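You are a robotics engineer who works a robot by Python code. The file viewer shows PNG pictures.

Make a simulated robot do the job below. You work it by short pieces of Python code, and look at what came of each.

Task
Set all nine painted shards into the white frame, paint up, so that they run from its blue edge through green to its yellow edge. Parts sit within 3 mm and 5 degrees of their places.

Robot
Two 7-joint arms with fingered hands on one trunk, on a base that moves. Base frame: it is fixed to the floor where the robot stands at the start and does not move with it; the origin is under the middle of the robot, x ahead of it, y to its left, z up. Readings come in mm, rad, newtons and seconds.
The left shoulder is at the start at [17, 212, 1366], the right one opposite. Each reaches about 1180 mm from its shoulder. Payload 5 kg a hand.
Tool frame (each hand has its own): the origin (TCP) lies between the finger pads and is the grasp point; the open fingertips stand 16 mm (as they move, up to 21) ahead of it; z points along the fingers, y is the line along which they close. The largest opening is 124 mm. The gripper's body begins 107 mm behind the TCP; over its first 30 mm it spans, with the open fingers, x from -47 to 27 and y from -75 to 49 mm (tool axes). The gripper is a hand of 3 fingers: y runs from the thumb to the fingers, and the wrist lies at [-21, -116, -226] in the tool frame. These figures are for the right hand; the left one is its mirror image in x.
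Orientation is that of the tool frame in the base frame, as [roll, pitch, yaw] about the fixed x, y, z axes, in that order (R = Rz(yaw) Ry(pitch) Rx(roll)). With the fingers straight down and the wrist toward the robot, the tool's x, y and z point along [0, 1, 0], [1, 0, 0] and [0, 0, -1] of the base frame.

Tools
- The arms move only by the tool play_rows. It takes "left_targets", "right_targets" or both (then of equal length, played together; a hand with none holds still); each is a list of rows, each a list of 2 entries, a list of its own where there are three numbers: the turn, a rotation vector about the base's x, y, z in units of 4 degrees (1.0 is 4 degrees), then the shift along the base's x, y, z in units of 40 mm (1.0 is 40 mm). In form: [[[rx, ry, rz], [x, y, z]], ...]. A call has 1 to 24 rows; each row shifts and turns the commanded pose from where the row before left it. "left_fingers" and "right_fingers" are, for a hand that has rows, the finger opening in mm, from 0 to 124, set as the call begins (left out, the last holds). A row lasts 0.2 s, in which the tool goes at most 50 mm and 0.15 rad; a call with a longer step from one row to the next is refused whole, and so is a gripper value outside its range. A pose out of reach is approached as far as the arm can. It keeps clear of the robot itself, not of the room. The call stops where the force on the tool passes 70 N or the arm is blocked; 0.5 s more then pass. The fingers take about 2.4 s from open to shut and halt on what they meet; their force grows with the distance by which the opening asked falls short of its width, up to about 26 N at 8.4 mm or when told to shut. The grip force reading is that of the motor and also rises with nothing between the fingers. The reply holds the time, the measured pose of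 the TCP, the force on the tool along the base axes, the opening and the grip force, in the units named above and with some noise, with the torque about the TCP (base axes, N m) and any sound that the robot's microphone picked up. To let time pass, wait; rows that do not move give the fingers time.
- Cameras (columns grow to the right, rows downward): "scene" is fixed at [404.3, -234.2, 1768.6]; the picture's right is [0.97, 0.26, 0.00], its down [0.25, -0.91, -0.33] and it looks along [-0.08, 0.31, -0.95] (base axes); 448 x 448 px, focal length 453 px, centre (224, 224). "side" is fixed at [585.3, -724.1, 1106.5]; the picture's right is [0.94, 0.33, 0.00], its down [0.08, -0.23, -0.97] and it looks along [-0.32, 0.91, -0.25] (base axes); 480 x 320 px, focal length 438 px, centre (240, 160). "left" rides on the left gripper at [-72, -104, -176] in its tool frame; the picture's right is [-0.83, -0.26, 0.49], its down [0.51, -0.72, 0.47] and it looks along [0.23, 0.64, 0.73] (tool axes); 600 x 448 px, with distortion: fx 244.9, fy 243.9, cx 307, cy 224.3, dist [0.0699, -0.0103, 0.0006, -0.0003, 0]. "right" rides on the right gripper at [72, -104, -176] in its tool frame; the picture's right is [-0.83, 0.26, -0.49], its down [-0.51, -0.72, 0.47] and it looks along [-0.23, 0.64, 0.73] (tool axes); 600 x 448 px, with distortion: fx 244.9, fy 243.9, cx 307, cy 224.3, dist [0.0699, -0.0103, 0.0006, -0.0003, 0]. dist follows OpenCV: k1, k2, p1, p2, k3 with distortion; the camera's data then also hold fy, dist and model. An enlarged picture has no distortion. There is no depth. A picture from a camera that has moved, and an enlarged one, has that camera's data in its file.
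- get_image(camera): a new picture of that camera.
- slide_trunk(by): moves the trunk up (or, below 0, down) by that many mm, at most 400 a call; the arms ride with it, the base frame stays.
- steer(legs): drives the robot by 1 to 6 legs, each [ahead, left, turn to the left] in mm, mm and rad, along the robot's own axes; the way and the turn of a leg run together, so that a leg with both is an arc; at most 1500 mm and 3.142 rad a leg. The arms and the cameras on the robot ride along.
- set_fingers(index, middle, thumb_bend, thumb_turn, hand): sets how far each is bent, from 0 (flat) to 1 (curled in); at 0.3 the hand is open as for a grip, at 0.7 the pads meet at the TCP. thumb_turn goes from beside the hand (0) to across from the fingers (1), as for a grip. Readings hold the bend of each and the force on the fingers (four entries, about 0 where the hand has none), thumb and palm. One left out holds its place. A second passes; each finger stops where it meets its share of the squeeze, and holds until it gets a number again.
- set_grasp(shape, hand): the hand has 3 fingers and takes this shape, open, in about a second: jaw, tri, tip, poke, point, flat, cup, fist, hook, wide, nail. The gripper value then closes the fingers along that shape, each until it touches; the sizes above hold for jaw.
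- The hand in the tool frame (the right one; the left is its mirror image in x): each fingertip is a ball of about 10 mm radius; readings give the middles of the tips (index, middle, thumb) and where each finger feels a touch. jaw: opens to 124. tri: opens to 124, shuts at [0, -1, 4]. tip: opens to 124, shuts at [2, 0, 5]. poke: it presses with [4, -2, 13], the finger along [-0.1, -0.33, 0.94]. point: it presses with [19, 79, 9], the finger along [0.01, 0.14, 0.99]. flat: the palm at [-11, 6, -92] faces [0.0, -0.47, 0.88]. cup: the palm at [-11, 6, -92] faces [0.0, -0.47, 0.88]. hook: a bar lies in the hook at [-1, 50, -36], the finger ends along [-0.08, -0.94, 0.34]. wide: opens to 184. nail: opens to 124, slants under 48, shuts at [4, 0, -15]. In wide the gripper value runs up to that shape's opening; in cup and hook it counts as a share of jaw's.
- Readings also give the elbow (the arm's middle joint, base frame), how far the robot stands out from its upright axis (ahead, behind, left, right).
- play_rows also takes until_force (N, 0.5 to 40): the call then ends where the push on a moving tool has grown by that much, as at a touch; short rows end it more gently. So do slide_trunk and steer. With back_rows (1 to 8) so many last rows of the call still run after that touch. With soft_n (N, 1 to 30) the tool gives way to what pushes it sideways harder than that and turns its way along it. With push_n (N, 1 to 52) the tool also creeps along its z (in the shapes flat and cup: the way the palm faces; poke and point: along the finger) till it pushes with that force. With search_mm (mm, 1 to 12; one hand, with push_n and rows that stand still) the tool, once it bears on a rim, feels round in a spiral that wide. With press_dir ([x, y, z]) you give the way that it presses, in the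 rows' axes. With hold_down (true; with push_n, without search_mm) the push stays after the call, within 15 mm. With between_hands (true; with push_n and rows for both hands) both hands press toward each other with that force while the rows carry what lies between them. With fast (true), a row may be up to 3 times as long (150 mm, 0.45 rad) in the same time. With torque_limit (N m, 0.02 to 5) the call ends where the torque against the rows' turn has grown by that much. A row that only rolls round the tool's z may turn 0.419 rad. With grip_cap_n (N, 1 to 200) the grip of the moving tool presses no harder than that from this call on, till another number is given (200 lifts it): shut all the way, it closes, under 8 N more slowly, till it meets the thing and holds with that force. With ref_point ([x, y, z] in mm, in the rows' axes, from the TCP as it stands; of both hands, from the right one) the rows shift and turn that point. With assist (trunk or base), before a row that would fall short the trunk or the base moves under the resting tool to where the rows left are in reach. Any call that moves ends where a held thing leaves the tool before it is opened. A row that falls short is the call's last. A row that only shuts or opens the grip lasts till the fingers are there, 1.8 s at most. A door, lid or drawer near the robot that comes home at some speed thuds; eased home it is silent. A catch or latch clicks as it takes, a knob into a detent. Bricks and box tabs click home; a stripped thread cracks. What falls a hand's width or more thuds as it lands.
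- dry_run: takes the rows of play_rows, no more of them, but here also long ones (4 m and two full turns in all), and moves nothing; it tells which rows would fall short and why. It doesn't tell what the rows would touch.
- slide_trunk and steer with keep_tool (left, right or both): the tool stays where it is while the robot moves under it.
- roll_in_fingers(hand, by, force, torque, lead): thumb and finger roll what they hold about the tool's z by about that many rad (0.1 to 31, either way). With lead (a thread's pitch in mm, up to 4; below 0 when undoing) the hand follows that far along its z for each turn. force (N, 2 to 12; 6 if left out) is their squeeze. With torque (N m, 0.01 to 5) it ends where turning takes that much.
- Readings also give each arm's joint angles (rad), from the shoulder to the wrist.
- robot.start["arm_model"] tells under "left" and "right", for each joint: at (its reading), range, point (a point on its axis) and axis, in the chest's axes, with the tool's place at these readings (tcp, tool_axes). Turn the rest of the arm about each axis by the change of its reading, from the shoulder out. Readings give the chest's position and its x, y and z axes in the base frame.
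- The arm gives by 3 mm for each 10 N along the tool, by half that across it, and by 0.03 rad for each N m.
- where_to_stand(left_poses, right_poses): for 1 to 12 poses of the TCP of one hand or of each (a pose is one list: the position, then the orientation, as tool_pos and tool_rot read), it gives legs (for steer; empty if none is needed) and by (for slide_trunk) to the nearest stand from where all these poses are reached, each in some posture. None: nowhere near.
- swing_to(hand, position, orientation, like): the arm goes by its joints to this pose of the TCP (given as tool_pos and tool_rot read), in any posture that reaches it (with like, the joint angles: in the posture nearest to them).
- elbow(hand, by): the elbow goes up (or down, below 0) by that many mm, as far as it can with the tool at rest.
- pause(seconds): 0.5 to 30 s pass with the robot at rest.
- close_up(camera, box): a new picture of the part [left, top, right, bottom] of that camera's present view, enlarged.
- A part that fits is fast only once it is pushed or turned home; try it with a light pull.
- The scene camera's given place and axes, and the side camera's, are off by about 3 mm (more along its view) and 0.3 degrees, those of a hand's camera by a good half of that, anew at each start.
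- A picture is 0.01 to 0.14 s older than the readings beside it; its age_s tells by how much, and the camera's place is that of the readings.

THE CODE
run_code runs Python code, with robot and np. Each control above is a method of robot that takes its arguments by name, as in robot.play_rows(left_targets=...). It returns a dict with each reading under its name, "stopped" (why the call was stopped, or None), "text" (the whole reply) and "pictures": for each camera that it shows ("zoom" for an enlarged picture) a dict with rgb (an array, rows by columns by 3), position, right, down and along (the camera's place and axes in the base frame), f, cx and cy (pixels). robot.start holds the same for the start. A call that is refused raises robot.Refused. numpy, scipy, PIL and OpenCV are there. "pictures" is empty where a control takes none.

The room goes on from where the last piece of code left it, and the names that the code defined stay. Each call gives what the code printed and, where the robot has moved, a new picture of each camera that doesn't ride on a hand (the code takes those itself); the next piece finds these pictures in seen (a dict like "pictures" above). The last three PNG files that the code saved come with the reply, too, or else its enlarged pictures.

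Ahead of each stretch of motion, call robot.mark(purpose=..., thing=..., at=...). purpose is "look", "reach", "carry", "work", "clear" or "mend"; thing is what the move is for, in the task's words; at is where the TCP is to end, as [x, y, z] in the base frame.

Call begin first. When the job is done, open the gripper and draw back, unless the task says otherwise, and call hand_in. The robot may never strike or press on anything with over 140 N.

Request:
begin()

```text
The code runs in /workdir/runs/start0.
time: 0.0
left_tool_pos: [592.3, 265.5, 1059.7]
left_tool_rot: [-3.141, 0.0, 1.571]
left_force: [0.0, 0.4, -0.3]
left_torque: [-0.01, 0.02, -0.01]
left_finger_gap: 123.8
left_finger_force: 0.0
left_shape: jaw
left_bend: [0.3, 0.3, 0.3, 0.97]
left_finger forces: [0.0, 0.0, 0.0, 0.1, 0.0, 0.0]
left_fingertips: [[-8.8, 71.4, 3.8], [16.6, 71.1, 5.5], [-0.2, -72.2, 2.0]]
left_joint angles: [0.515, 0.375, -0.031, 2.224, 0.363, -1.859, 0.26]
left_elbow: [196.8, 386.2, 956.3]
right_tool_pos: [561.8, -212.2, 1029.1]
right_tool_rot: [3.14, 0.0, 1.571]
right_force: [-1.2, 0.2, 0.5]
right_torque: [0.02, 0.01, 0.03]
right_finger_gap: 123.4
right_finger_force: 0.1
right_shape: jaw
right_bend: [0.3, 0.3, 0.3, 0.97]
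right_finger forces: [0.0, 0.0, 0.0, 0.0, 0.1, 0.0]
right_fingertips: [[9.1, 70.9, 4.1], [-15.3, 71.7, 5.5], [0.2, -72.6, 2.1]]
right_joint angles: [0.651, 0.84, -0.55, 2.295, 0.564, -1.609, 0.857]
right_elbow: [195.8, -551.0, 1084.5]
trunk travel left (down, up): [-549.0, 15.0]
robot x, y, heading: [-1.6, -0.8, -0.003]
stands out: [689.0, 260.0, 466.0, 648.0]
chest position: [-2.0, 0.8, 1368.9]
chest axes: [[0.9836, 0.0, -0.1803], [0.0, 1.0, 0.0], [0.1803, 0.0, 0.9836]]
at 0 s; pictures: scene, side
```

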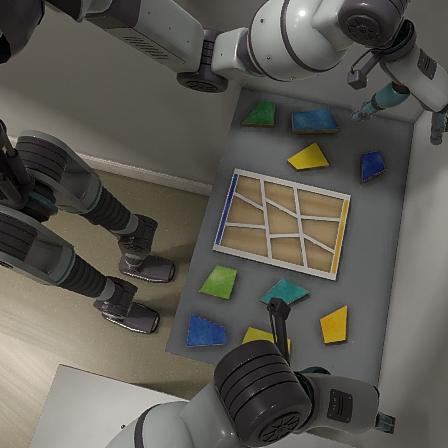

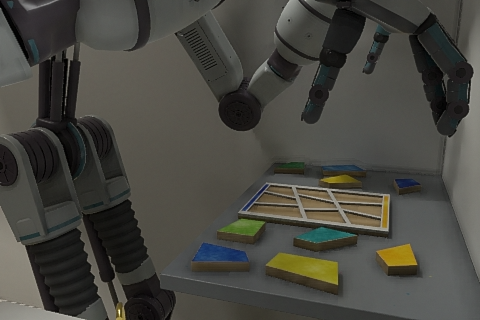

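```python
import numpy as np, cv2, json, pickle
from PIL import Image
print(robot.start.keys())
print({k:(v if k!='rgb' else v.shape) for k,v in robot.start['pictures']['scene'].items()})
print(robot.start['arm_model'])
P={}
def cu(name,cam,box):
    r=robot.close_up(camera=cam,box=box)
    p=r['pictures']['zoom']; P[name]=p
    Image.fromarray(p['rgb']).save(name+'.png')
    print(name,{k:(v if k!='rgb' else v.shape) for k,v in p.items()})
    return p
cu('sc_frame','scene',[205,150,365,310])
cu('sc_far','scene',[230,60,400,230])
cu('sc_near','scene',[175,220,365,410])
```

```text
dict_keys(['stopped', 'text', 'time', 'left_tool_pos', 'left_tool_rot', 'left_force', 'left_torque', 'left_finger_gap', 'left_finger_force', 'left_shape', 'left_bend', 'left_finger forces', 'left_fingertips', 'left_joint angles', 'left_elbow', 'right_tool_pos', 'right_tool_rot', 'right_force', 'right_torque', 'right_finger_gap', 'right_finger_force', 'right_shape', 'right_bend', 'right_finger forces', 'right_fingertips', 'right_joint angles', 'right_elbow', 'trunk travel left (down, up)', 'robot x, y, heading', 'stands out', 'chest position', 'chest axes', 'pictures', 'arm_model'])
{'position': array([ 404.3, -234.2, 1768.6]), 'right': array([0.9655, 0.2604, 0.    ]), 'down': array([ 0.2462, -0.9129, -0.3254]), 'along': array([-0.0847,  0.3142, -0.9456]), 'f': 453.1, 'cx': 224.0, 'cy': 224.0, 'age_s': 0.066, 'rgb': (448, 448, 3)}
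{'left': {'at': [0.51487, 0.37594, -0.03142, 2.22303, 0.36216, -1.8593, 0.2597], 'range': [[-1.15192, 2.96706], [-0.40143, 2.56563], [-2.56563, 2.56563], [0.03491, 2.51327], [-2.86234, 2.86234], [-2.00713, 2.00713], [-3.00197, 3.00197]], 'point': [[20.0, 127.9, 0.0], [20.0, 211.7, 0.0], [85.7, 264.4, -116.2], [270.6, 386.3, -370.0], [361.8, 361.4, -259.0], [487.2, 287.5, 3.6], [527.7, 287.5, -33.6]], 'axis': [[0.0, -1.0, 0.0], [0.8703, 0.0, 0.4925], [-0.4581, -0.3672, 0.8095], [0.1533, -0.9297, -0.3349], [-0.4179, 0.2461, -0.8745], [-0.1739, -0.9665, -0.1889], [-0.7359, 0.0001, 0.677]], 'slides': [False, False, False, False, False, False, False], 'tcp': [641.8, 266.1, -197.3], 'tool_axes': [[0.0, 1.0, -0.0001], [0.9836, 0.0, 0.1803], [0.1803, -0.0001, -0.9836]]}, 'right': {'at': [0.65171, 0.83968, -0.55013, 2.29581, 0.56339, -1.60919, 0.85696], 'range': [[-1.15192, 2.96706], [-0.40143, 2.56563], [-2.56563, 2.56563], [0.03491, 2.51327], [-2.86234, 2.86234], [-2.00713, 2.00713], [-3.00197, 3.00197]], 'point': [[20.0, -128.0, 0.0], [20.0, -211.7, 0.0], [78.1, -318.6, -76.2], [246.5, -555.3, -246.5], [337.9, -460.3, -184.1], [462.6, -233.6, -31.8], [503.1, -233.6, -69.0]], 'axis': [[0.0, -1.0, 0.0], [-0.7951, 0.0, -0.6065], [0.405, -0.7444, -0.5309], [0.0308, -0.5692, 0.8216], [0.4154, 0.755, 0.5074], [0.5115, -0.6551, 0.556], [0.7357, -0.0003, -0.6773]], 'slides': [False, False, False, False, False, False, False], 'tcp': [617.1, -212.3, -232.8], 'tool_axes': [[0.0006, 1.0, 0.0001], [0.9837, -0.0006, 0.1799], [0.1799, 0.0, -0.9837]]}}
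sc_frame {'position': array([ 404.3, -234.2, 1768.6]), 'right': array([0.9655, 0.2604, 0.    ]), 'down': array([ 0.2462, -0.9129, -0.3254]), 'along': array([-0.0847,  0.3142, -0.9456]), 'f': 1268.6, 'cx': 53.2, 'cy': 207.2, 'age_s': 0.066, 'rgb': (448, 448, 3)}
sc_far {'position': array([ 404.3, -234.2, 1768.6]), 'right': array([0.9655, 0.2604, 0.    ]), 'down': array([ 0.2462, -0.9129, -0.3254]), 'along': array([-0.0847,  0.3142, -0.9456]), 'f': 1193.9, 'cx': -15.8, 'cy': 432.2, 'age_s': 0.066, 'rgb': (448, 448, 3)}
sc_near {'position': array([ 404.3, -234.2, 1768.6]), 'right': array([0.9655, 0.2604, 0.    ]), 'down': array([ 0.2462, -0.9129, -0.3254]), 'along': array([-0.0847,  0.3142, -0.9456]), 'f': 1068.3, 'cx': 115.5, 'cy': 9.4, 'age_s': 0.066, 'rgb': (448, 448, 3)}
at 0 s; pictures: sc_frame.png, sc_far.png, sc_near.png
```

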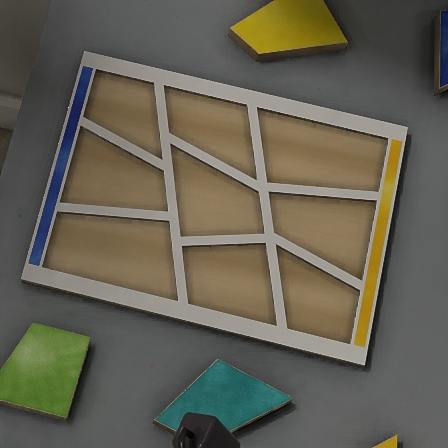

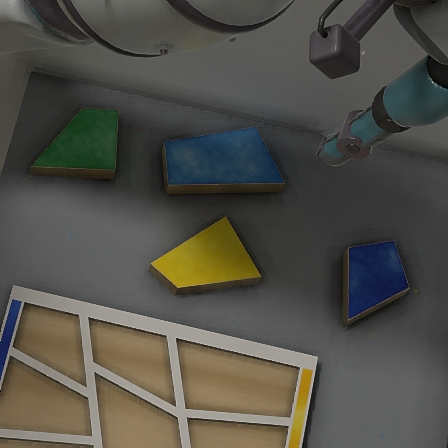

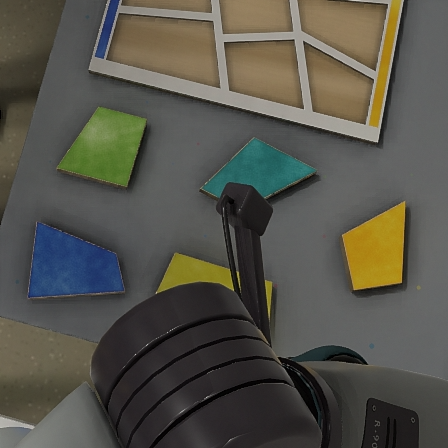

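```python
def gi(name,cam):
    r=robot.get_image(camera=cam)
    p=r['pictures'][cam]; P[name]=p
    Image.fromarray(p['rgb']).save(name+'.png')
    print(name,{k:(v if k!='rgb' else v.shape) for k,v in p.items()})
    return p
gi('L0','left'); gi('R0','right')
cu('sd_all','side',[160,130,450,320])
```

```text
L0 {'position': array([ 489.2,  192.1, 1235.1]), 'right': array([-0.262 , -0.8295, -0.4933]), 'down': array([-0.7223,  0.5075, -0.4698]), 'along': array([ 0.6401,  0.2333, -0.732 ]), 'f': 244.9, 'cx': 307.0, 'cy': 224.3, 'fy': 243.9, 'dist': array([ 0.0699, -0.0103,  0.0006, -0.0003,  0.    ]), 'model': 'radial', 'age_s': 0.029, 'rgb': (448, 600, 3)}
R0 {'position': array([ 458.8, -139.4, 1205.7]), 'right': array([ 0.2611, -0.8304,  0.4923]), 'down': array([-0.7223, -0.5064, -0.4711]), 'along': array([ 0.6404, -0.2326, -0.7319]), 'f': 244.9, 'cx': 307.0, 'cy': 224.3, 'fy': 243.9, 'dist': array([ 0.0699, -0.0103,  0.0006, -0.0003,  0.    ]), 'model': 'radial', 'age_s': 0.047, 'rgb': (448, 600, 3)}
sd_all {'position': array([ 585.3, -724.1, 1106.5]), 'right': array([0.9424, 0.3346, 0.    ]), 'down': array([ 0.0828, -0.2333, -0.9689]), 'along': array([-0.3242,  0.913 , -0.2475]), 'f': 725.8, 'cx': 132.4, 'cy': 55.2, 'age_s': 0.111, 'rgb': (320, 480, 3)}
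at 0 s; pictures: L0.png, R0.png, sd_all.png
```

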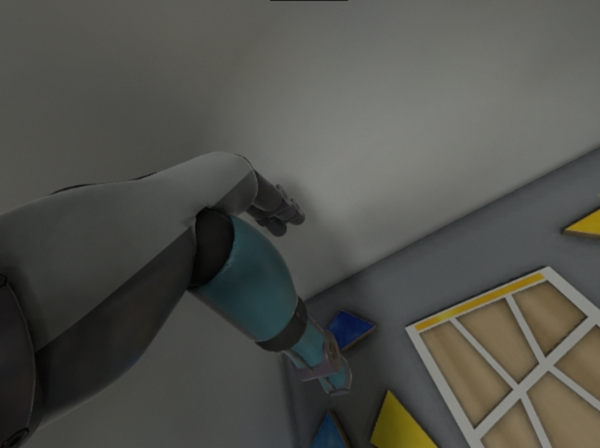

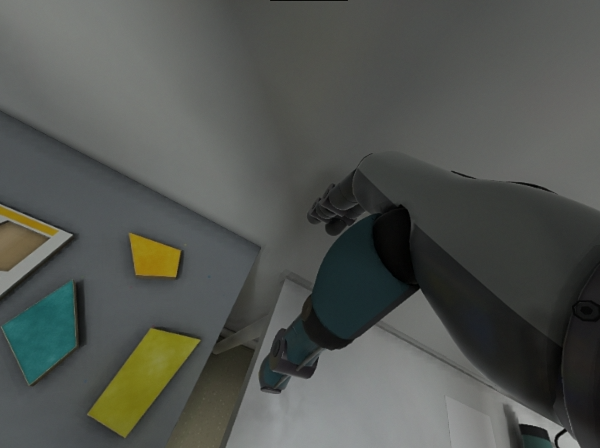

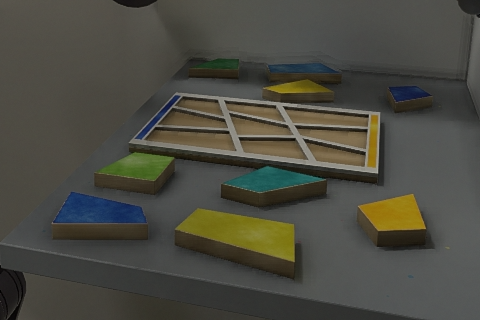

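```python
def cuq(name,cam,box):
    r=robot.close_up(camera=cam,box=box)
    p=r['pictures']['zoom']; P[name]=p
    return p
cent={'green':(260,113),'mblue':(315,121),'yellow':(308,157),'dblue':(372,167),'lgreen':(219,282),'teal':(286,293),'orange':(334,325),'blue':(207,331),'lime':(268,345)}
for k,(u,v) in cent.items():
    cuq('sc_'+k,'scene',[u-38,v-38,u+38,v+38])
def mont(names,fn,cols):
    ims=[P[n]['rgb'] for n in names]
    h,w=ims[0].shape[:2]
    rows=(len(ims)+cols-1)//cols
    M=np.zeros((rows*h,cols*w,3),np.uint8)
    for i,im in enumerate(ims): M[(i//cols)*h:(i//cols+1)*h,(i%cols)*w:(i%cols+1)*w]=im
    Image.fromarray(M).save(fn)
mont(['sc_'+k for k in cent],'m_sc.png',3)
for i,(u,v) in enumerate([(255,198),(320,212),(243,235),(308,250)]):
    cuq('sc_f%d'%i,'scene',[u-38,v-38,u+38,v+38])
mont(['sc_f%d'%i for i in range(4)],'m_f.png',2)
cs={'green':(290,168),'mblue':(343,170),'yellow':(340,182),'dblue':(408,186),'lgreen':(241,231),'teal':(325,238),'orange':(397,260),'blue':(221,258),'lime':(303,272)}
for k,(u,v) in cs.items():
    cuq('sd_'+k,'side',[u-42,v-28,u+42,v+28])
mont(['sd_'+k for k in cs],'m_sd.png',3)
```

```text
at 0 s; pictures: m_sc.png, m_f.png, m_sd.png
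```

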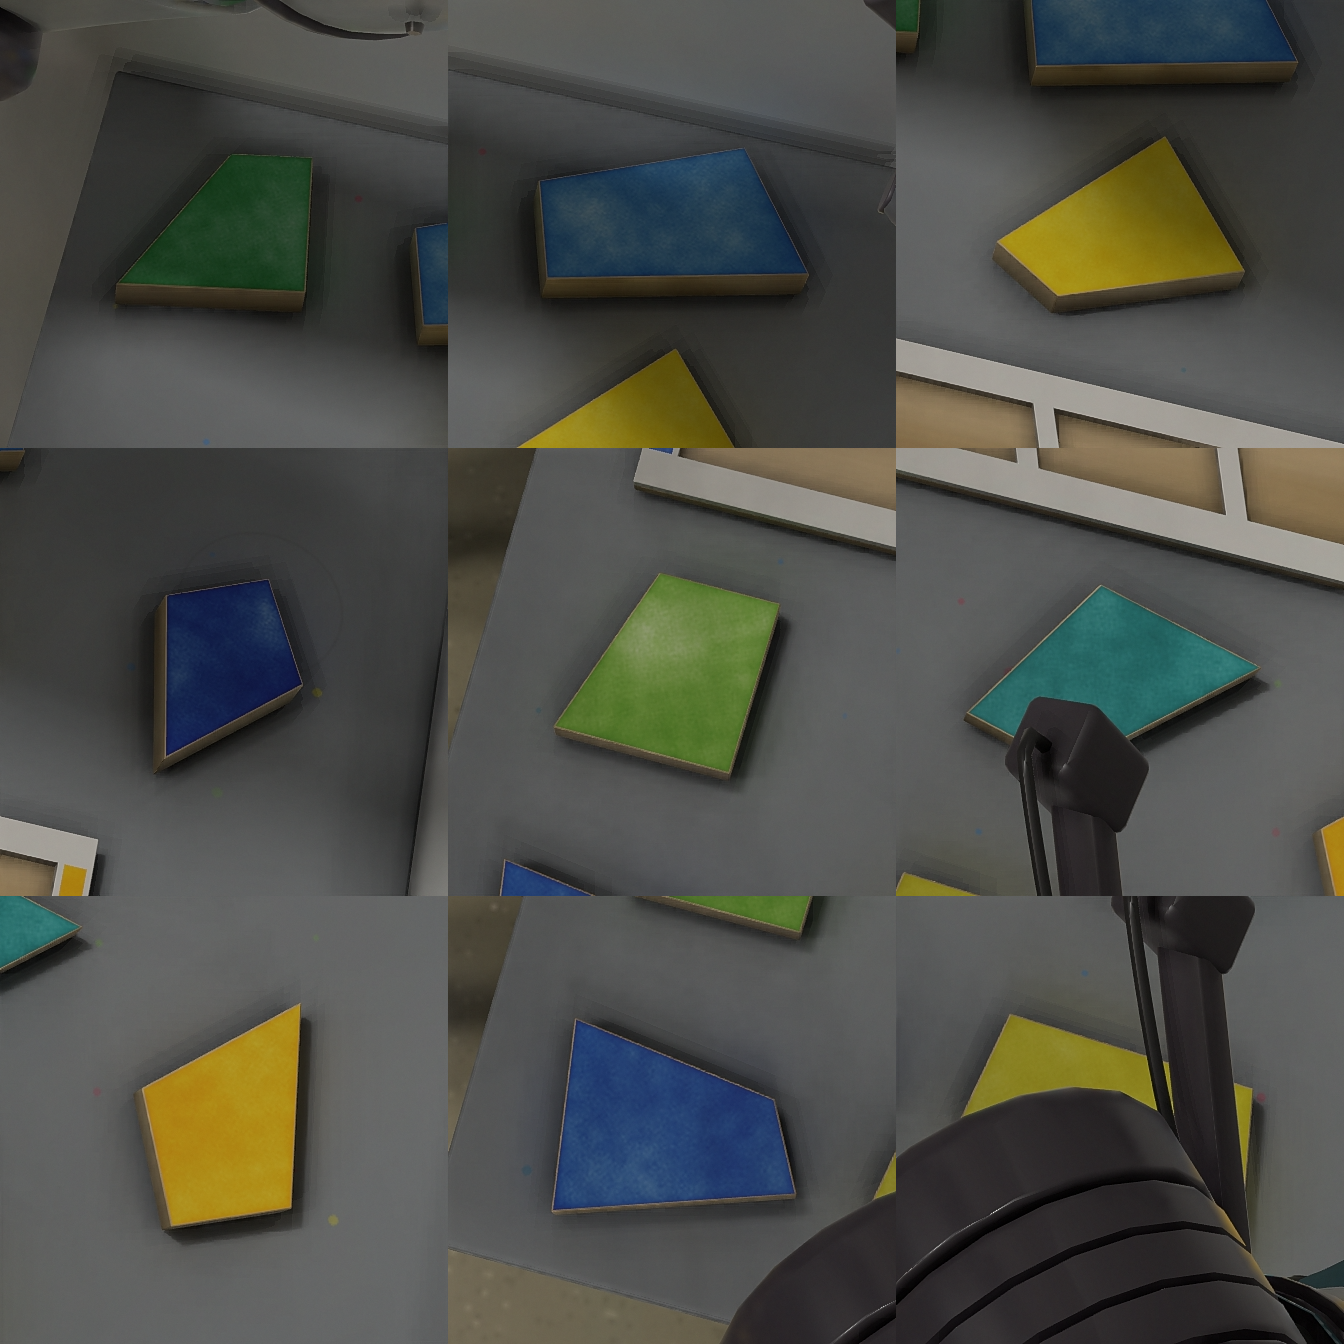

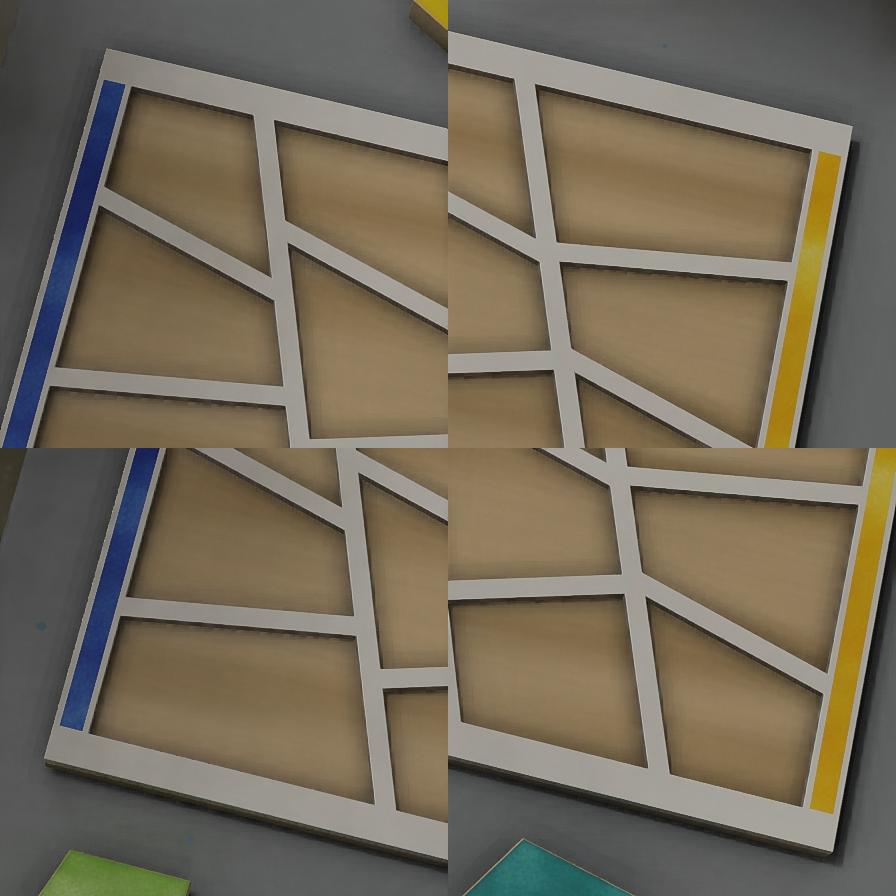

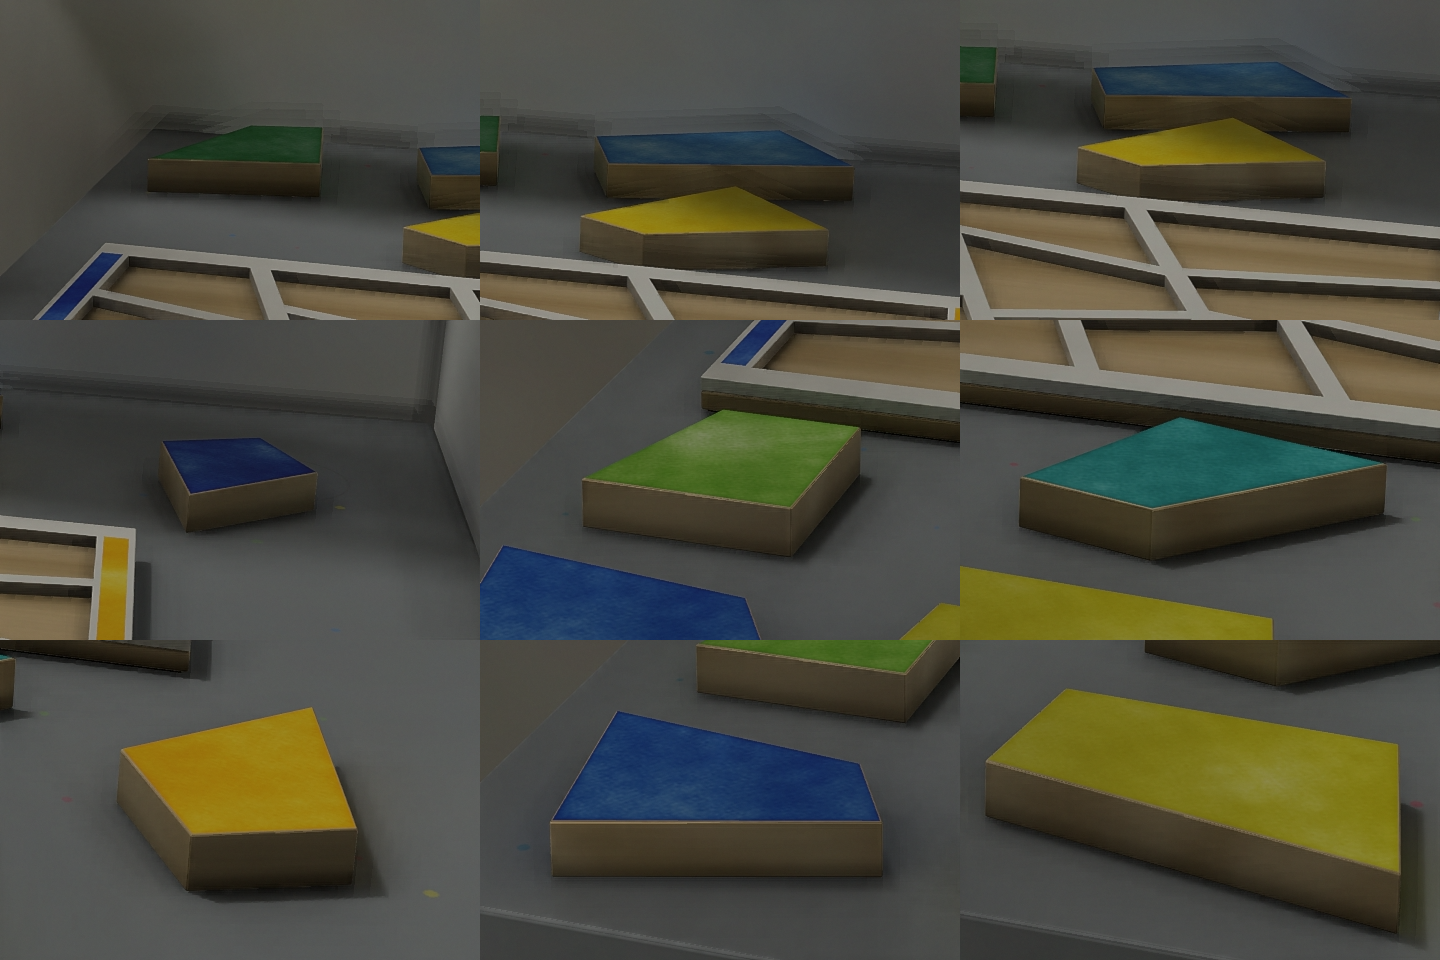

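```python
cuq('R0_a','right',[0,190,160,310]); cuq('R0_b','right',[0,275,160,395]); cuq('R0_c','right',[65,320,235,447]); cuq('R0_d','right',[110,200,270,320])
mont(['R0_a','R0_b','R0_c','R0_d'],'m_R0.png',2)
cuq('L0_a','left',[395,255,555,375]); cuq('L0_b','left',[440,328,600,448]); cuq('L0_c','left',[290,290,450,410]); cuq('L0_d','left',[440,180,600,300])
mont(['L0_a','L0_b','L0_c','L0_d'],'m_L0.png',2)
cuq('sd_f0','side',[230,170,326,234]);cuq('sd_f1','side',[306,178,402,242])
mont(['sd_f0','sd_f1'],'m_sdf.png',2)
for k in ['R0_a','L0_a','sd_f0']: print({kk:(v if kk!='rgb' else v.shape) for kk,v in P[k].items()})
```

```text
{'position': array([ 458.8, -139.4, 1205.7]), 'right': array([ 0.2611, -0.8304,  0.4923]), 'down': array([-0.7223, -0.5064, -0.4711]), 'along': array([ 0.6404, -0.2326, -0.7319]), 'f': 933.7, 'cx': 1100.8, 'cy': 128.4, 'age_s': 0.047, 'rgb': (447, 600, 3)}
{'position': array([ 489.2,  192.1, 1235.1]), 'right': array([-0.262 , -0.8295, -0.4933]), 'down': array([-0.7223,  0.5075, -0.4698]), 'along': array([ 0.6401,  0.2333, -0.732 ]), 'f': 930.6, 'cx': -308.6, 'cy': -110.4, 'age_s': 0.029, 'rgb': (447, 600, 3)}
{'position': array([ 585.3, -724.1, 1106.5]), 'right': array([0.9424, 0.3346, 0.    ]), 'down': array([ 0.0828, -0.2333, -0.9689]), 'along': array([-0.3242,  0.913 , -0.2475]), 'f': 2192.5, 'cx': 50.0, 'cy': -50.0, 'age_s': 0.111, 'rgb': (320, 480, 3)}
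at 0 s; pictures: m_R0.png, m_L0.png, m_sdf.png
```

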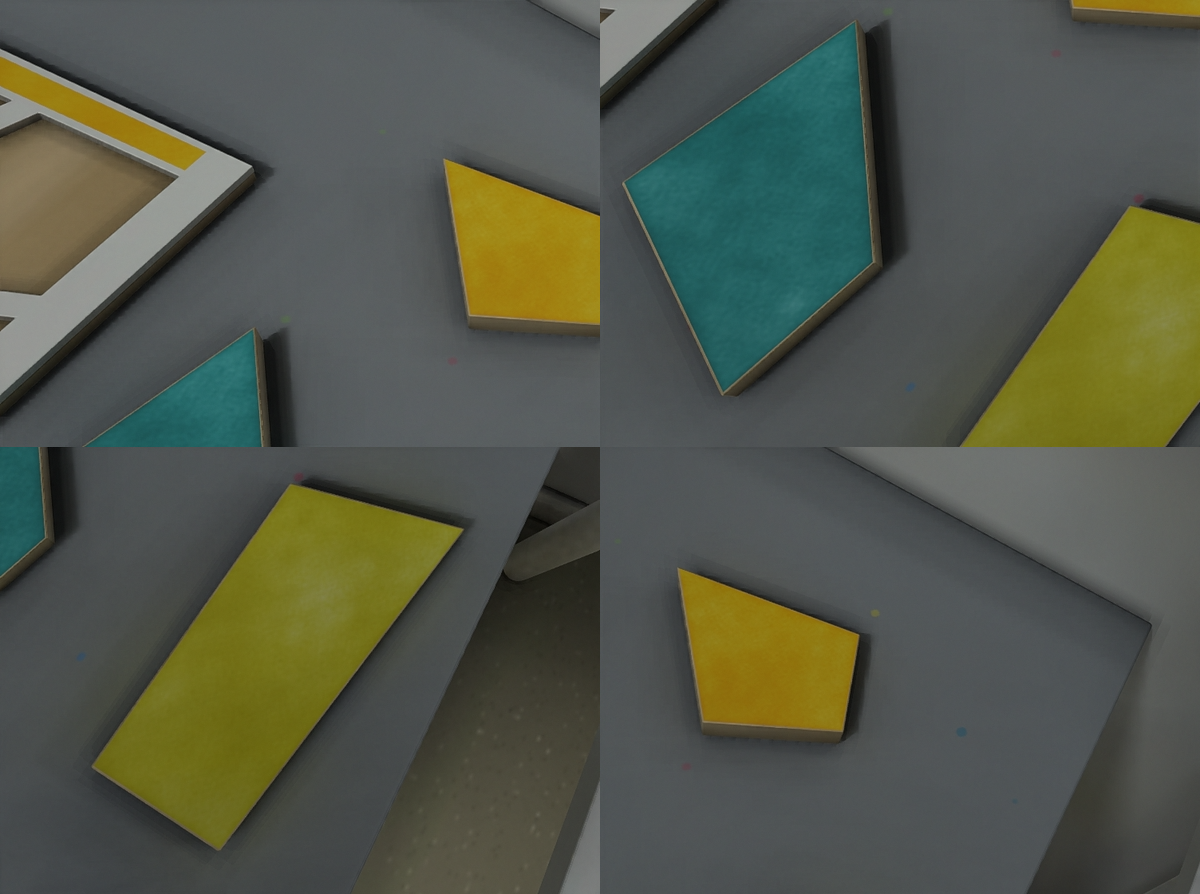

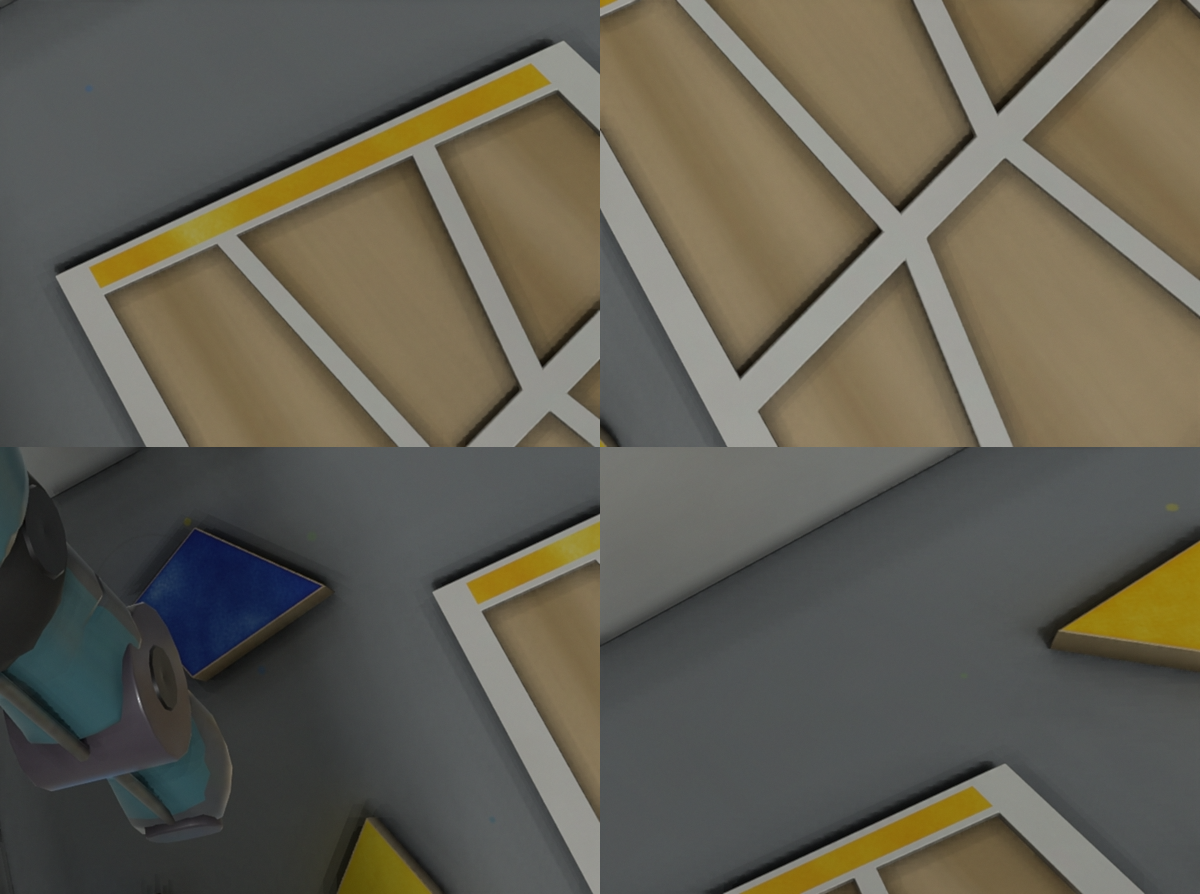

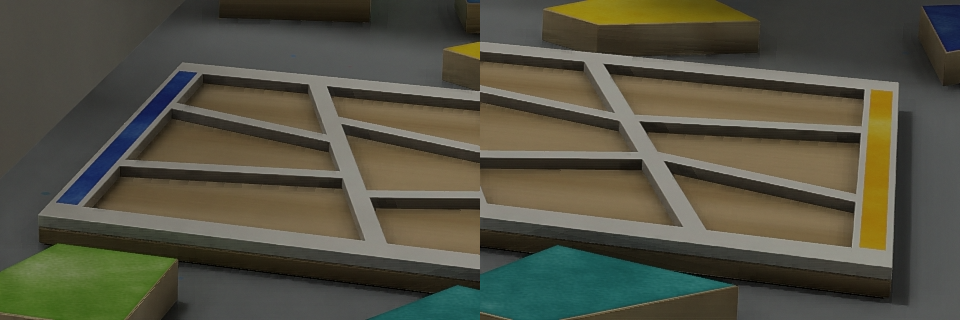

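```python
from scipy.optimize import least_squares
from scipy.spatial.transform import Rotation as Rot
obs=[] # (pic, ptname, level, u, v)
def add(pic,off,name,lev,**pts):
    for k,(u,v) in pts.items(): obs.append((pic,name+'.'+k,lev,u-off[0],v-off[1]))
add('sc_green',(0,0),'green','S',A=(230,154),B=(313,157),C=(305,291),D=(117,284))
add('sc_mblue',(448,0),'mblue','S',A=(539,181),B=(745,148),C=(808,273),D=(545,278))
add('sc_yellow',(896,0),'yellow','S',A=(996,244),B=(1166,136),C=(1245,270),D=(1058,296))
add('sc_dblue',(0,448),'dblue','S',A=(166,595),B=(270,579),C=(302,685),D=(165,758))
add('sc_lgreen',(448,448),'lgreen','S',A=(660,573),B=(780,603),C=(730,774),D=(555,728))
add('sc_teal',(896,448),'teal','S',A=(965,716),B=(1101,585),C=(1260,667))
add('sc_orange',(0,896),'orange','S',A=(142,1089),B=(301,1003),C=(291,1208),D=(170,1227))
add('sc_blue',(448,896),'blue','S',A=(575,1019),B=(775,1099),C=(795,1193),D=(553,1210))
add('sc_lime',(896,896),'lime','S',A=(1010,1014),B=(1253,1088))
add('sd_green',(0,0),'green','S',A=(250,126),B=(324,127),C=(322,164),D=(149,159)); add('sd_green',(0,0),'green','T',D=(148,191),C=(320,196))
add('sd_mblue',(480,0),'mblue','S',A=(595,137),B=(780,130),C=(853,167),D=(608,166))
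add('sd_yellow',(960,0),'yellow','S',A=(1078,148),B=(1233,118),C=(1325,161),D=(1140,166)); add('sd_yellow',(960,0),'yellow','T',C=(1324,196))
add('sd_dblue',(0,320),'dblue','S',A=(162,441),B=(262,438),C=(317,472),D=(190,494)); add('sd_dblue',(0,320),'dblue','T',D=(188,532),C=(315,510))
add('sd_lgreen',(480,320),'lgreen','S',A=(721,409),B=(860,427),C=(791,508),D=(583,479)); add('sd_lgreen',(480,320),'lgreen','T',C=(790,556),D=(583,526))
add('sd_teal',(960,320),'teal','S',A=(1020,478),B=(1181,418),C=(1386,463),D=(1152,509)); add('sd_teal',(960,320),'teal','T',D=(1151,559),A=(1020,526),C=(1384,512))
add('sd_orange',(0,640),'orange','S',A=(121,750),B=(312,708),C=(357,828),D=(190,835)); add('sd_orange',(0,640),'orange','T',D=(188,890),C=(354,884))
add('sd_blue',(480,640),'blue','S',A=(618,711),B=(860,764),C=(882,821),D=(552,821)); add('sd_blue',(480,640),'blue','T',D=(552,876),C=(882,877))
add('sd_lime',(960,640),'lime','S',A=(1066,688),B=(1398,744),C=(1400,873),D=(986,762)); add('sd_lime',(960,640),'lime','T',C=(1398,932),D=(986,815))
add('R0_a',(0,0),'frame','F',NR=(253,166)); add('R0_a',(0,0),'orange','S',B=(443,158),A=(468,316)); add('R0_a',(0,0),'teal','S',C=(255,327))
add('R0_b',(600,0),'teal','S',C=(857,20),B=(623,183),A=(723,394),D=(874,262)); add('R0_b',(600,0),'lime','S',B=(1130,206))
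add('R0_c',(0,447),'lime','S',B=(290,484),C=(464,529),D=(219,850),A=(92,767))
add('R0_d',(600,447),'orange','S',B=(677,568),C=(860,633),D=(843,732),A=(702,722))
add('L0_a',(0,0),'frame','F',FR=(56,274),NR=(564,41))
add('L0_c',(0,447),'dblue','S',C=(195,528),D=(326,586),A=(194,678)); add('L0_c',(0,447),'yellow','S',C=(370,818)); add('L0_c',(0,447),'frame','F',FR=(433,592))
add('L0_d',(600,447),'orange','S',B=(1058,631)); add('L0_d',(600,447),'frame','F',NR=(1005,764))
add('sc_f0',(0,0),'frame','F',FL=(106,48)); add('sc_f1',(448,0),'frame','F',FR=(852,126)); add('sc_f2',(0,448),'frame','F',NL=(45,759)); add('sc_f3',(448,448),'frame','F',NR=(833,851))
add('sd_f0',(0,0),'frame','F',FL=(184,63),NL=(39,214)); add('sd_f1',(480,0),'frame','F',FR=(898,82),NR=(892,267))
add('sd_f0',(0,0),'frame','T',NL=(39,242)); add('sd_f1',(480,0),'frame','T',NR=(890,297))
# cells: c<col><row>, row0 = far(left, +y); corners A far-left,B far-right,C near-right,D near-left
add('sc_f0',(0,0),'c00','F',A=(132,87),B=(253,115),C=(272,278),D=(105,186))
add('sc_f0',(0,0),'c01','F',A=(99,206),B=(274,301),C=(284,386),D=(55,367))
add('sc_f0',(0,0),'c10','F',A=(274,120),D=(286,220))
add('sc_f0',(0,0),'c11','F',A=(288,243),D=(310,439))
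add('sc_f1',(448,0),'c10','F',B=(515,78),C=(534,238))
add('sc_f1',(448,0),'c11','F',B=(539,263),C=(551,350))
add('sc_f1',(448,0),'c20','F',A=(536,84),B=(811,150),C=(792,262),D=(557,242))
add('sc_f1',(448,0),'c21','F',A=(559,262),B=(788,281),D=(571,348))
add('sc_f2',(0,448),'c02','F',A=(120,616),B=(356,636),C=(376,805),D=(89,734))
add('sc_f2',(0,448),'c12','F',A=(383,689),D=(397,810))
add('sc_f3',(448,448),'c12','F',B=(625,593),C=(647,768))
add('sc_f3',(448,448),'c22','F',A=(646,596),B=(823,695),C=(803,807),D=(669,774))
add('sc_f3',(448,448),'c21','F',C=(827,674))
add('L0_a',(0,0),'c20','F',B=(105,294),C=(218,244)); add('L0_a',(0,0),'c21','F',B=(238,235),C=(414,156),D=(521,390)); add('L0_a',(0,0),'c22','F',B=(435,146),C=(558,91),A=(542,367))
add('L0_b',(600,0),'c20','F',A=(740,378),D=(881,232)); add('L0_b',(600,0),'c21','F',A=(901,213),D=(975,136)); add('L0_b',(600,0),'c10','F',B=(758,411),C=(906,262)); add('L0_b',(600,0),'c11','F',B=(927,239),C=(1005,157)); add('L0_b',(600,0),'c12','F',B=(1023,140))
add('R0_a',(0,0),'c22','F',C=(178,177),B=(39,114),D=(41,295))
def camof(pic): return {'sc':'scene','sd':'side'}.get(pic[:2], 'left' if pic[0]=='L' else 'right')
CAMS=['scene','side','left','right']
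def camRp(p,c):
    R=np.array([p['right'],p['down'],p['along']]).T
    U,_,Vt=np.linalg.svd(R); R=U@Vt
    return R@Rot.from_rotvec(c[3:]).as_matrix(), p['position']+R@c[:3]
CORR={c:np.zeros(6) for c in CAMS}
def proj(pic,X,c=None):
    p=P[pic]; c=CORR[camof(pic)] if c is None else c
    R,t=camRp(p,c); Y=(np.atleast_2d(X)-t)@R
    x=Y[:,0]/Y[:,2]; y=Y[:,1]/Y[:,2]
    if 'dist' in p and p['dist'] is not None:
        k1,k2,p1,p2,k3=p['dist']; r2=x*x+y*y; s=1+k1*r2+k2*r2**2+k3*r2**3
        x,y=x*s+2*p1*x*y+p2*(r2+2*x*x), y*s+p1*(r2+2*y*y)+2*p2*x*y
    return np.c_[p['f']*x+p['cx'],p.get('fy',p['f'])*y+p['cy']]
def back(pic,u,v,z,c=None):
    p=P[pic]; c=CORR[camof(pic)] if c is None else c
    R,t=camRp(p,c)
    x,y=(u-p['cx'])/p['f'],(v-p['cy'])/p.get('fy',p['f'])
    if 'dist' in p:
        x,y=cv2.undistortPoints(np.array([[[x,y]]],float),np.eye(3),p['dist'])[0,0]
    d=R@np.array([x,y,1]); return t+d*(z-t[2])/d[2]
names=sorted({o[1] for o in obs}); X0={}
for o in obs:
    if o[1] not in X0 or o[0][:2]=='sc': X0[o[1]]=back(o[0],o[3],o[4],870)[:2]
def res(x):
    cs={c:x[6*i:6*i+6] for i,c in enumerate(CAMS)}; Z=dict(zip('SFT',x[24:27])); pts=x[27:].reshape(-1,2); r=[]
    for pic,n,l,u,v in obs:
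        X=np.r_[pts[names.index(n)],Z[l]]; r+=list((proj(pic,X,cs[camof(pic)])[0]-[u,v])/0.8)
    for c in CAMS:
        s=1 if c in('scene','side') else .6
        r+=list(cs[c][:3]/(np.array([2,2,4])*s))+list(cs[c][3:]/(np.radians(.25)*s))
    return np.array(r)
x0=np.r_[np.zeros(24),870,865,855,np.concatenate([X0[n] for n in names])]
s=least_squares(res,x0,x_scale='jac',loss='soft_l1')
x=s.x; print('rms',np.sqrt(np.mean(s.fun**2)))
for i,c in enumerate(CAMS): CORR[c]=x[6*i:6*i+6].copy(); print(c,CORR[c][:3].round(1),np.degrees(CORR[c][3:]).round(2))
print('Z',x[24:27]); cov=np.linalg.inv(s.jac.T@s.jac); print(np.sqrt(np.diag(cov))[24:31])
PT={n:x[27+2*i:29+2*i] for i,n in enumerate(names)}
for o,r in zip(obs,s.fun[:2*len(obs)].reshape(-1,2)):
    if np.linalg.norm(r)>2: print(o,r.round(1))
SH={k:np.array([PT[k+'.'+c] for c in 'ABCD']) for k in cent}
CE={f'c{i}{j}':np.array([PT[f'c{i}{j}.'+c] for c in 'ABCD']) for i in range(3) for j in range(3)}
def desc(Q):
    e=np.roll(Q,-1,0)-Q; L=np.linalg.norm(e,axis=1); a=np.degrees(np.arctan2(e[:,1],e[:,0])); ang=180-((np.roll(a,1)-a)%360)
    return L.round(1),ang.round(1)
for k,Q in {**SH,**CE}.items(): print(k,Q.mean(0).round(1),*desc(Q))
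print({k:v.round(1) for k,v in PT.items() if k.startswith('frame')})
```

```text
rms 0.7507070417847082
scene [ 0.8 -2.6  1.8] [ 0.02  0.08 -0.19]
side [-1.   0.7  5.3] [-0.12 -0.16  0.18]
left [-0.6 -0.5  0.5] [ 0.07  0.02 -0.01]
right [0.8 1.  0.5] [ 0.01 -0.03 -0.07]
Z [796.42409225 793.45944004 781.03017415]
[2.09267316 2.10088495 2.14642172 1.41328727 1.38247379 1.3004944
 1.35750135]
('sc_teal', 'teal.A', 'S', 69, 268) [ 2.3 -2.6]
('sd_mblue', 'mblue.D', 'S', 128, 166) [-0.8 -2.7]
('sd_dblue', 'dblue.C', 'T', 315, 190) [-1.5 -1.3]
('sd_orange', 'orange.B', 'S', 312, 68) [ 0.9 -1.9]
('sd_orange', 'orange.C', 'S', 357, 188) [1.9 0.8]
('sd_orange', 'orange.D', 'T', 188, 250) [-2.5 -0.1]
('sd_blue', 'blue.C', 'T', 402, 237) [-0.4 -2.4]
('sd_lime', 'lime.D', 'S', 26, 122) [ 0.4 -2. ]
('L0_a', 'frame.FR', 'F', 56, 274) [0.3 2.9]
('L0_c', 'yellow.C', 'S', 370, 371) [-2.5  0.2]
('sd_f0', 'frame.NL', 'T', 39, 242) [0.1 3.3]
('sd_f1', 'frame.NR', 'T', 410, 297) [-0.7  3.8]
green [334.9 399.9] [35.3 65.4 78.6 79.8] [125.4  87.4  92.4  54.8]
mblue [458.4 410.8] [ 89.3  64.  108.9  46.5] [99.8 99.3 71.5 89.4]
yellow [467.2 302.9] [87.1 67.3 77.  32.9] [ 79.3  79.9  74.  126.8]
dblue [619.1 331.4] [43.7 48.1 66.9 73. ] [105.5  89.8 109.5  55.1]
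lgreen [345.9 -36.9] [46.5 66.3 66.  69.4] [108.7  87.6  92.   71.6]
teal [482.5 -29.9] [69.6 64.9 80.1 41.1] [ 70.6 108.7  54.8 125.8]
orange [602.8 -67. ] [67.2 73.1 43.8 48.7] [109.1  55.3 106.   89.6]
blue [ 348.4 -148.9] [76.7 33.4 85.8 67.1] [ 74.  124.9  80.7  80.4]
lime [ 474.8 -143.4] [ 89.1  64.9 108.8  46.7] [99.4 99.5 71.1 90.1]
c00 [351.9 194.6] [49.7 70.  75.8 44.5] [ 90.3 108.9  54.5 106.4]
c01 [362.7 132.3] [78.8 35.1 88.6 69.5] [ 74.1 125.2  80.4  80.4]
c02 [373.   70.8] [ 91.1  67.2 111.6  48.8] [98.9 99.8 70.9 90.4]
c10 [424.2 197.1] [71.4 67.5 81.8 43.2] [ 71.  108.2  55.3 125.6]
c11 [446.6 134.1] [82.5 36.  67.7 81. ] [ 54.9 125.5  87.5  92.1]
c12 [468.7  71.6] [67.6 68.5 70.9 47.8] [ 87.9  91.7  71.4 109. ]
c20 [520.6 196.4] [111.1  48.4  90.7  66.5] [71.  90.2 99.  99.9]
c21 [530.8 134.7] [88.1 69.9 78.7 34.9] [ 80.4  80.5  73.5 125.6]
c22 [541.7  72.5] [75.1 44.7 50.  69.5] [ 55.1 106.3  90.1 108.4]
{'frame.FL': array([306.9, 235.7]), 'frame.FR': array([584., 239.]), 'frame.NL': array([309.7,  28.3]), 'frame.NR': array([586.7,  31.6])}
at 0 s; pictures: none, as the robot has not moved
```

```python
ZT=781
print('table far-left',back('sc_green',118,71,ZT).round(), back('sc_green',447,141,ZT).round(), back('sc_mblue',440,165,ZT).round())
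print('table near-right',back('R0_d',550,178,ZT).round(),back('R0_d',228,1,ZT).round())
print('table right edge',back('sc_dblue',441,100,ZT).round(),back('sc_dblue',408,445,ZT).round(), back('sd_dblue',434,100,ZT).round())
P['sc0']=robot.start['pictures']['scene']; P['sd0']=robot.start['pictures']['side']
print('table near-left',back('sc0',166,350,ZT).round())
cuq('sd_h1','side',[280,0,480,140]); cuq('sd_h2','side',[290,60,380,130]); cuq('sd_h3','side',[395,75,480,140]); cuq('sd_h4','side',[340,25,420,80])
for k in ['sd_h1','sd_h2','sd_h3','sd_h4']:
    P[k]['rgb']=np.clip((P[k]['rgb']/255.)**0.6*255,0,255).astype(np.uint8)
mont(['sd_h1','sd_h2','sd_h3','sd_h4'],'m_h.png',2)
cuq('R0_t','right',[230,300,350,400]); cuq('R0_f','right',[280,160,400,260])
for k in ['R0_t','R0_f']:
    P[k]['rgb']=np.clip((P[k]['rgb']/255.)**0.6*255,0,255).astype(np.uint8)
mont(['R0_t','R0_f'],'m_h2.png',2)
ASG={'dblue':'c00','blue':'c01','mblue':'c02','teal':'c10','green':'c11','lgreen':'c12','lime':'c20','yellow':'c21','orange':'c22'}
def rigid(A,B):
    ca,cb=A.mean(0),B.mean(0); a,b=A-ca,B-cb
    th=np.arctan2((a[:,0]*b[:,1]-a[:,1]*b[:,0]).sum(),(a*b).sum()); R=np.array([[np.cos(th),-np.sin(th)],[np.sin(th),np.cos(th)]])
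    return th,R,cb-R@ca
for k,c in ASG.items():
    best=min(range(4),key=lambda s:(lambda A:(lambda th,R,t:np.abs(A@R.T+t-CE[c]).sum())(*rigid(A,CE[c])))(np.roll(SH[k],-s,0)))
    A=np.roll(SH[k],-best,0); th,R,t=rigid(A,CE[c]); print(k,c,best,round(np.degrees(th),1),np.linalg.norm(A@R.T+t-CE[c],axis=1).round(1))
```

```text
table far-left [264. 469. 781.] [410. 472. 781.] [548. 473. 781.]
table near-right [ 713. -201.  781.] [713. -22. 781.]
table right edge [701. 412. 781.] [709. 255. 781.] [707. 479. 781.]
table near-left [ 273. -205.  781.]
dblue c00 1 65.7 [1.3 1.3 2.3 0.9]
blue c01 0 -8.8 [1.7 1.1 1.8 1.7]
mblue c02 0 -15.5 [1.9 1.4 2.4 1.3]
teal c10 0 -57.7 [1.6 1.4 1.7 1.2]
green c11 3 -83.2 [1.9 1.1 1.3 1.5]
lgreen c12 1 108.7 [1.  1.3 1.5 0.8]
lime c20 2 -168.5 [1.5 1.2 1.3 1. ]
yellow c21 0 -39.6 [1.3 1.3 1.7 1.2]
orange c22 1 66.9 [1.7 0.8 1.  1.1]
at 0 s; pictures: m_h.png, m_h2.png
```

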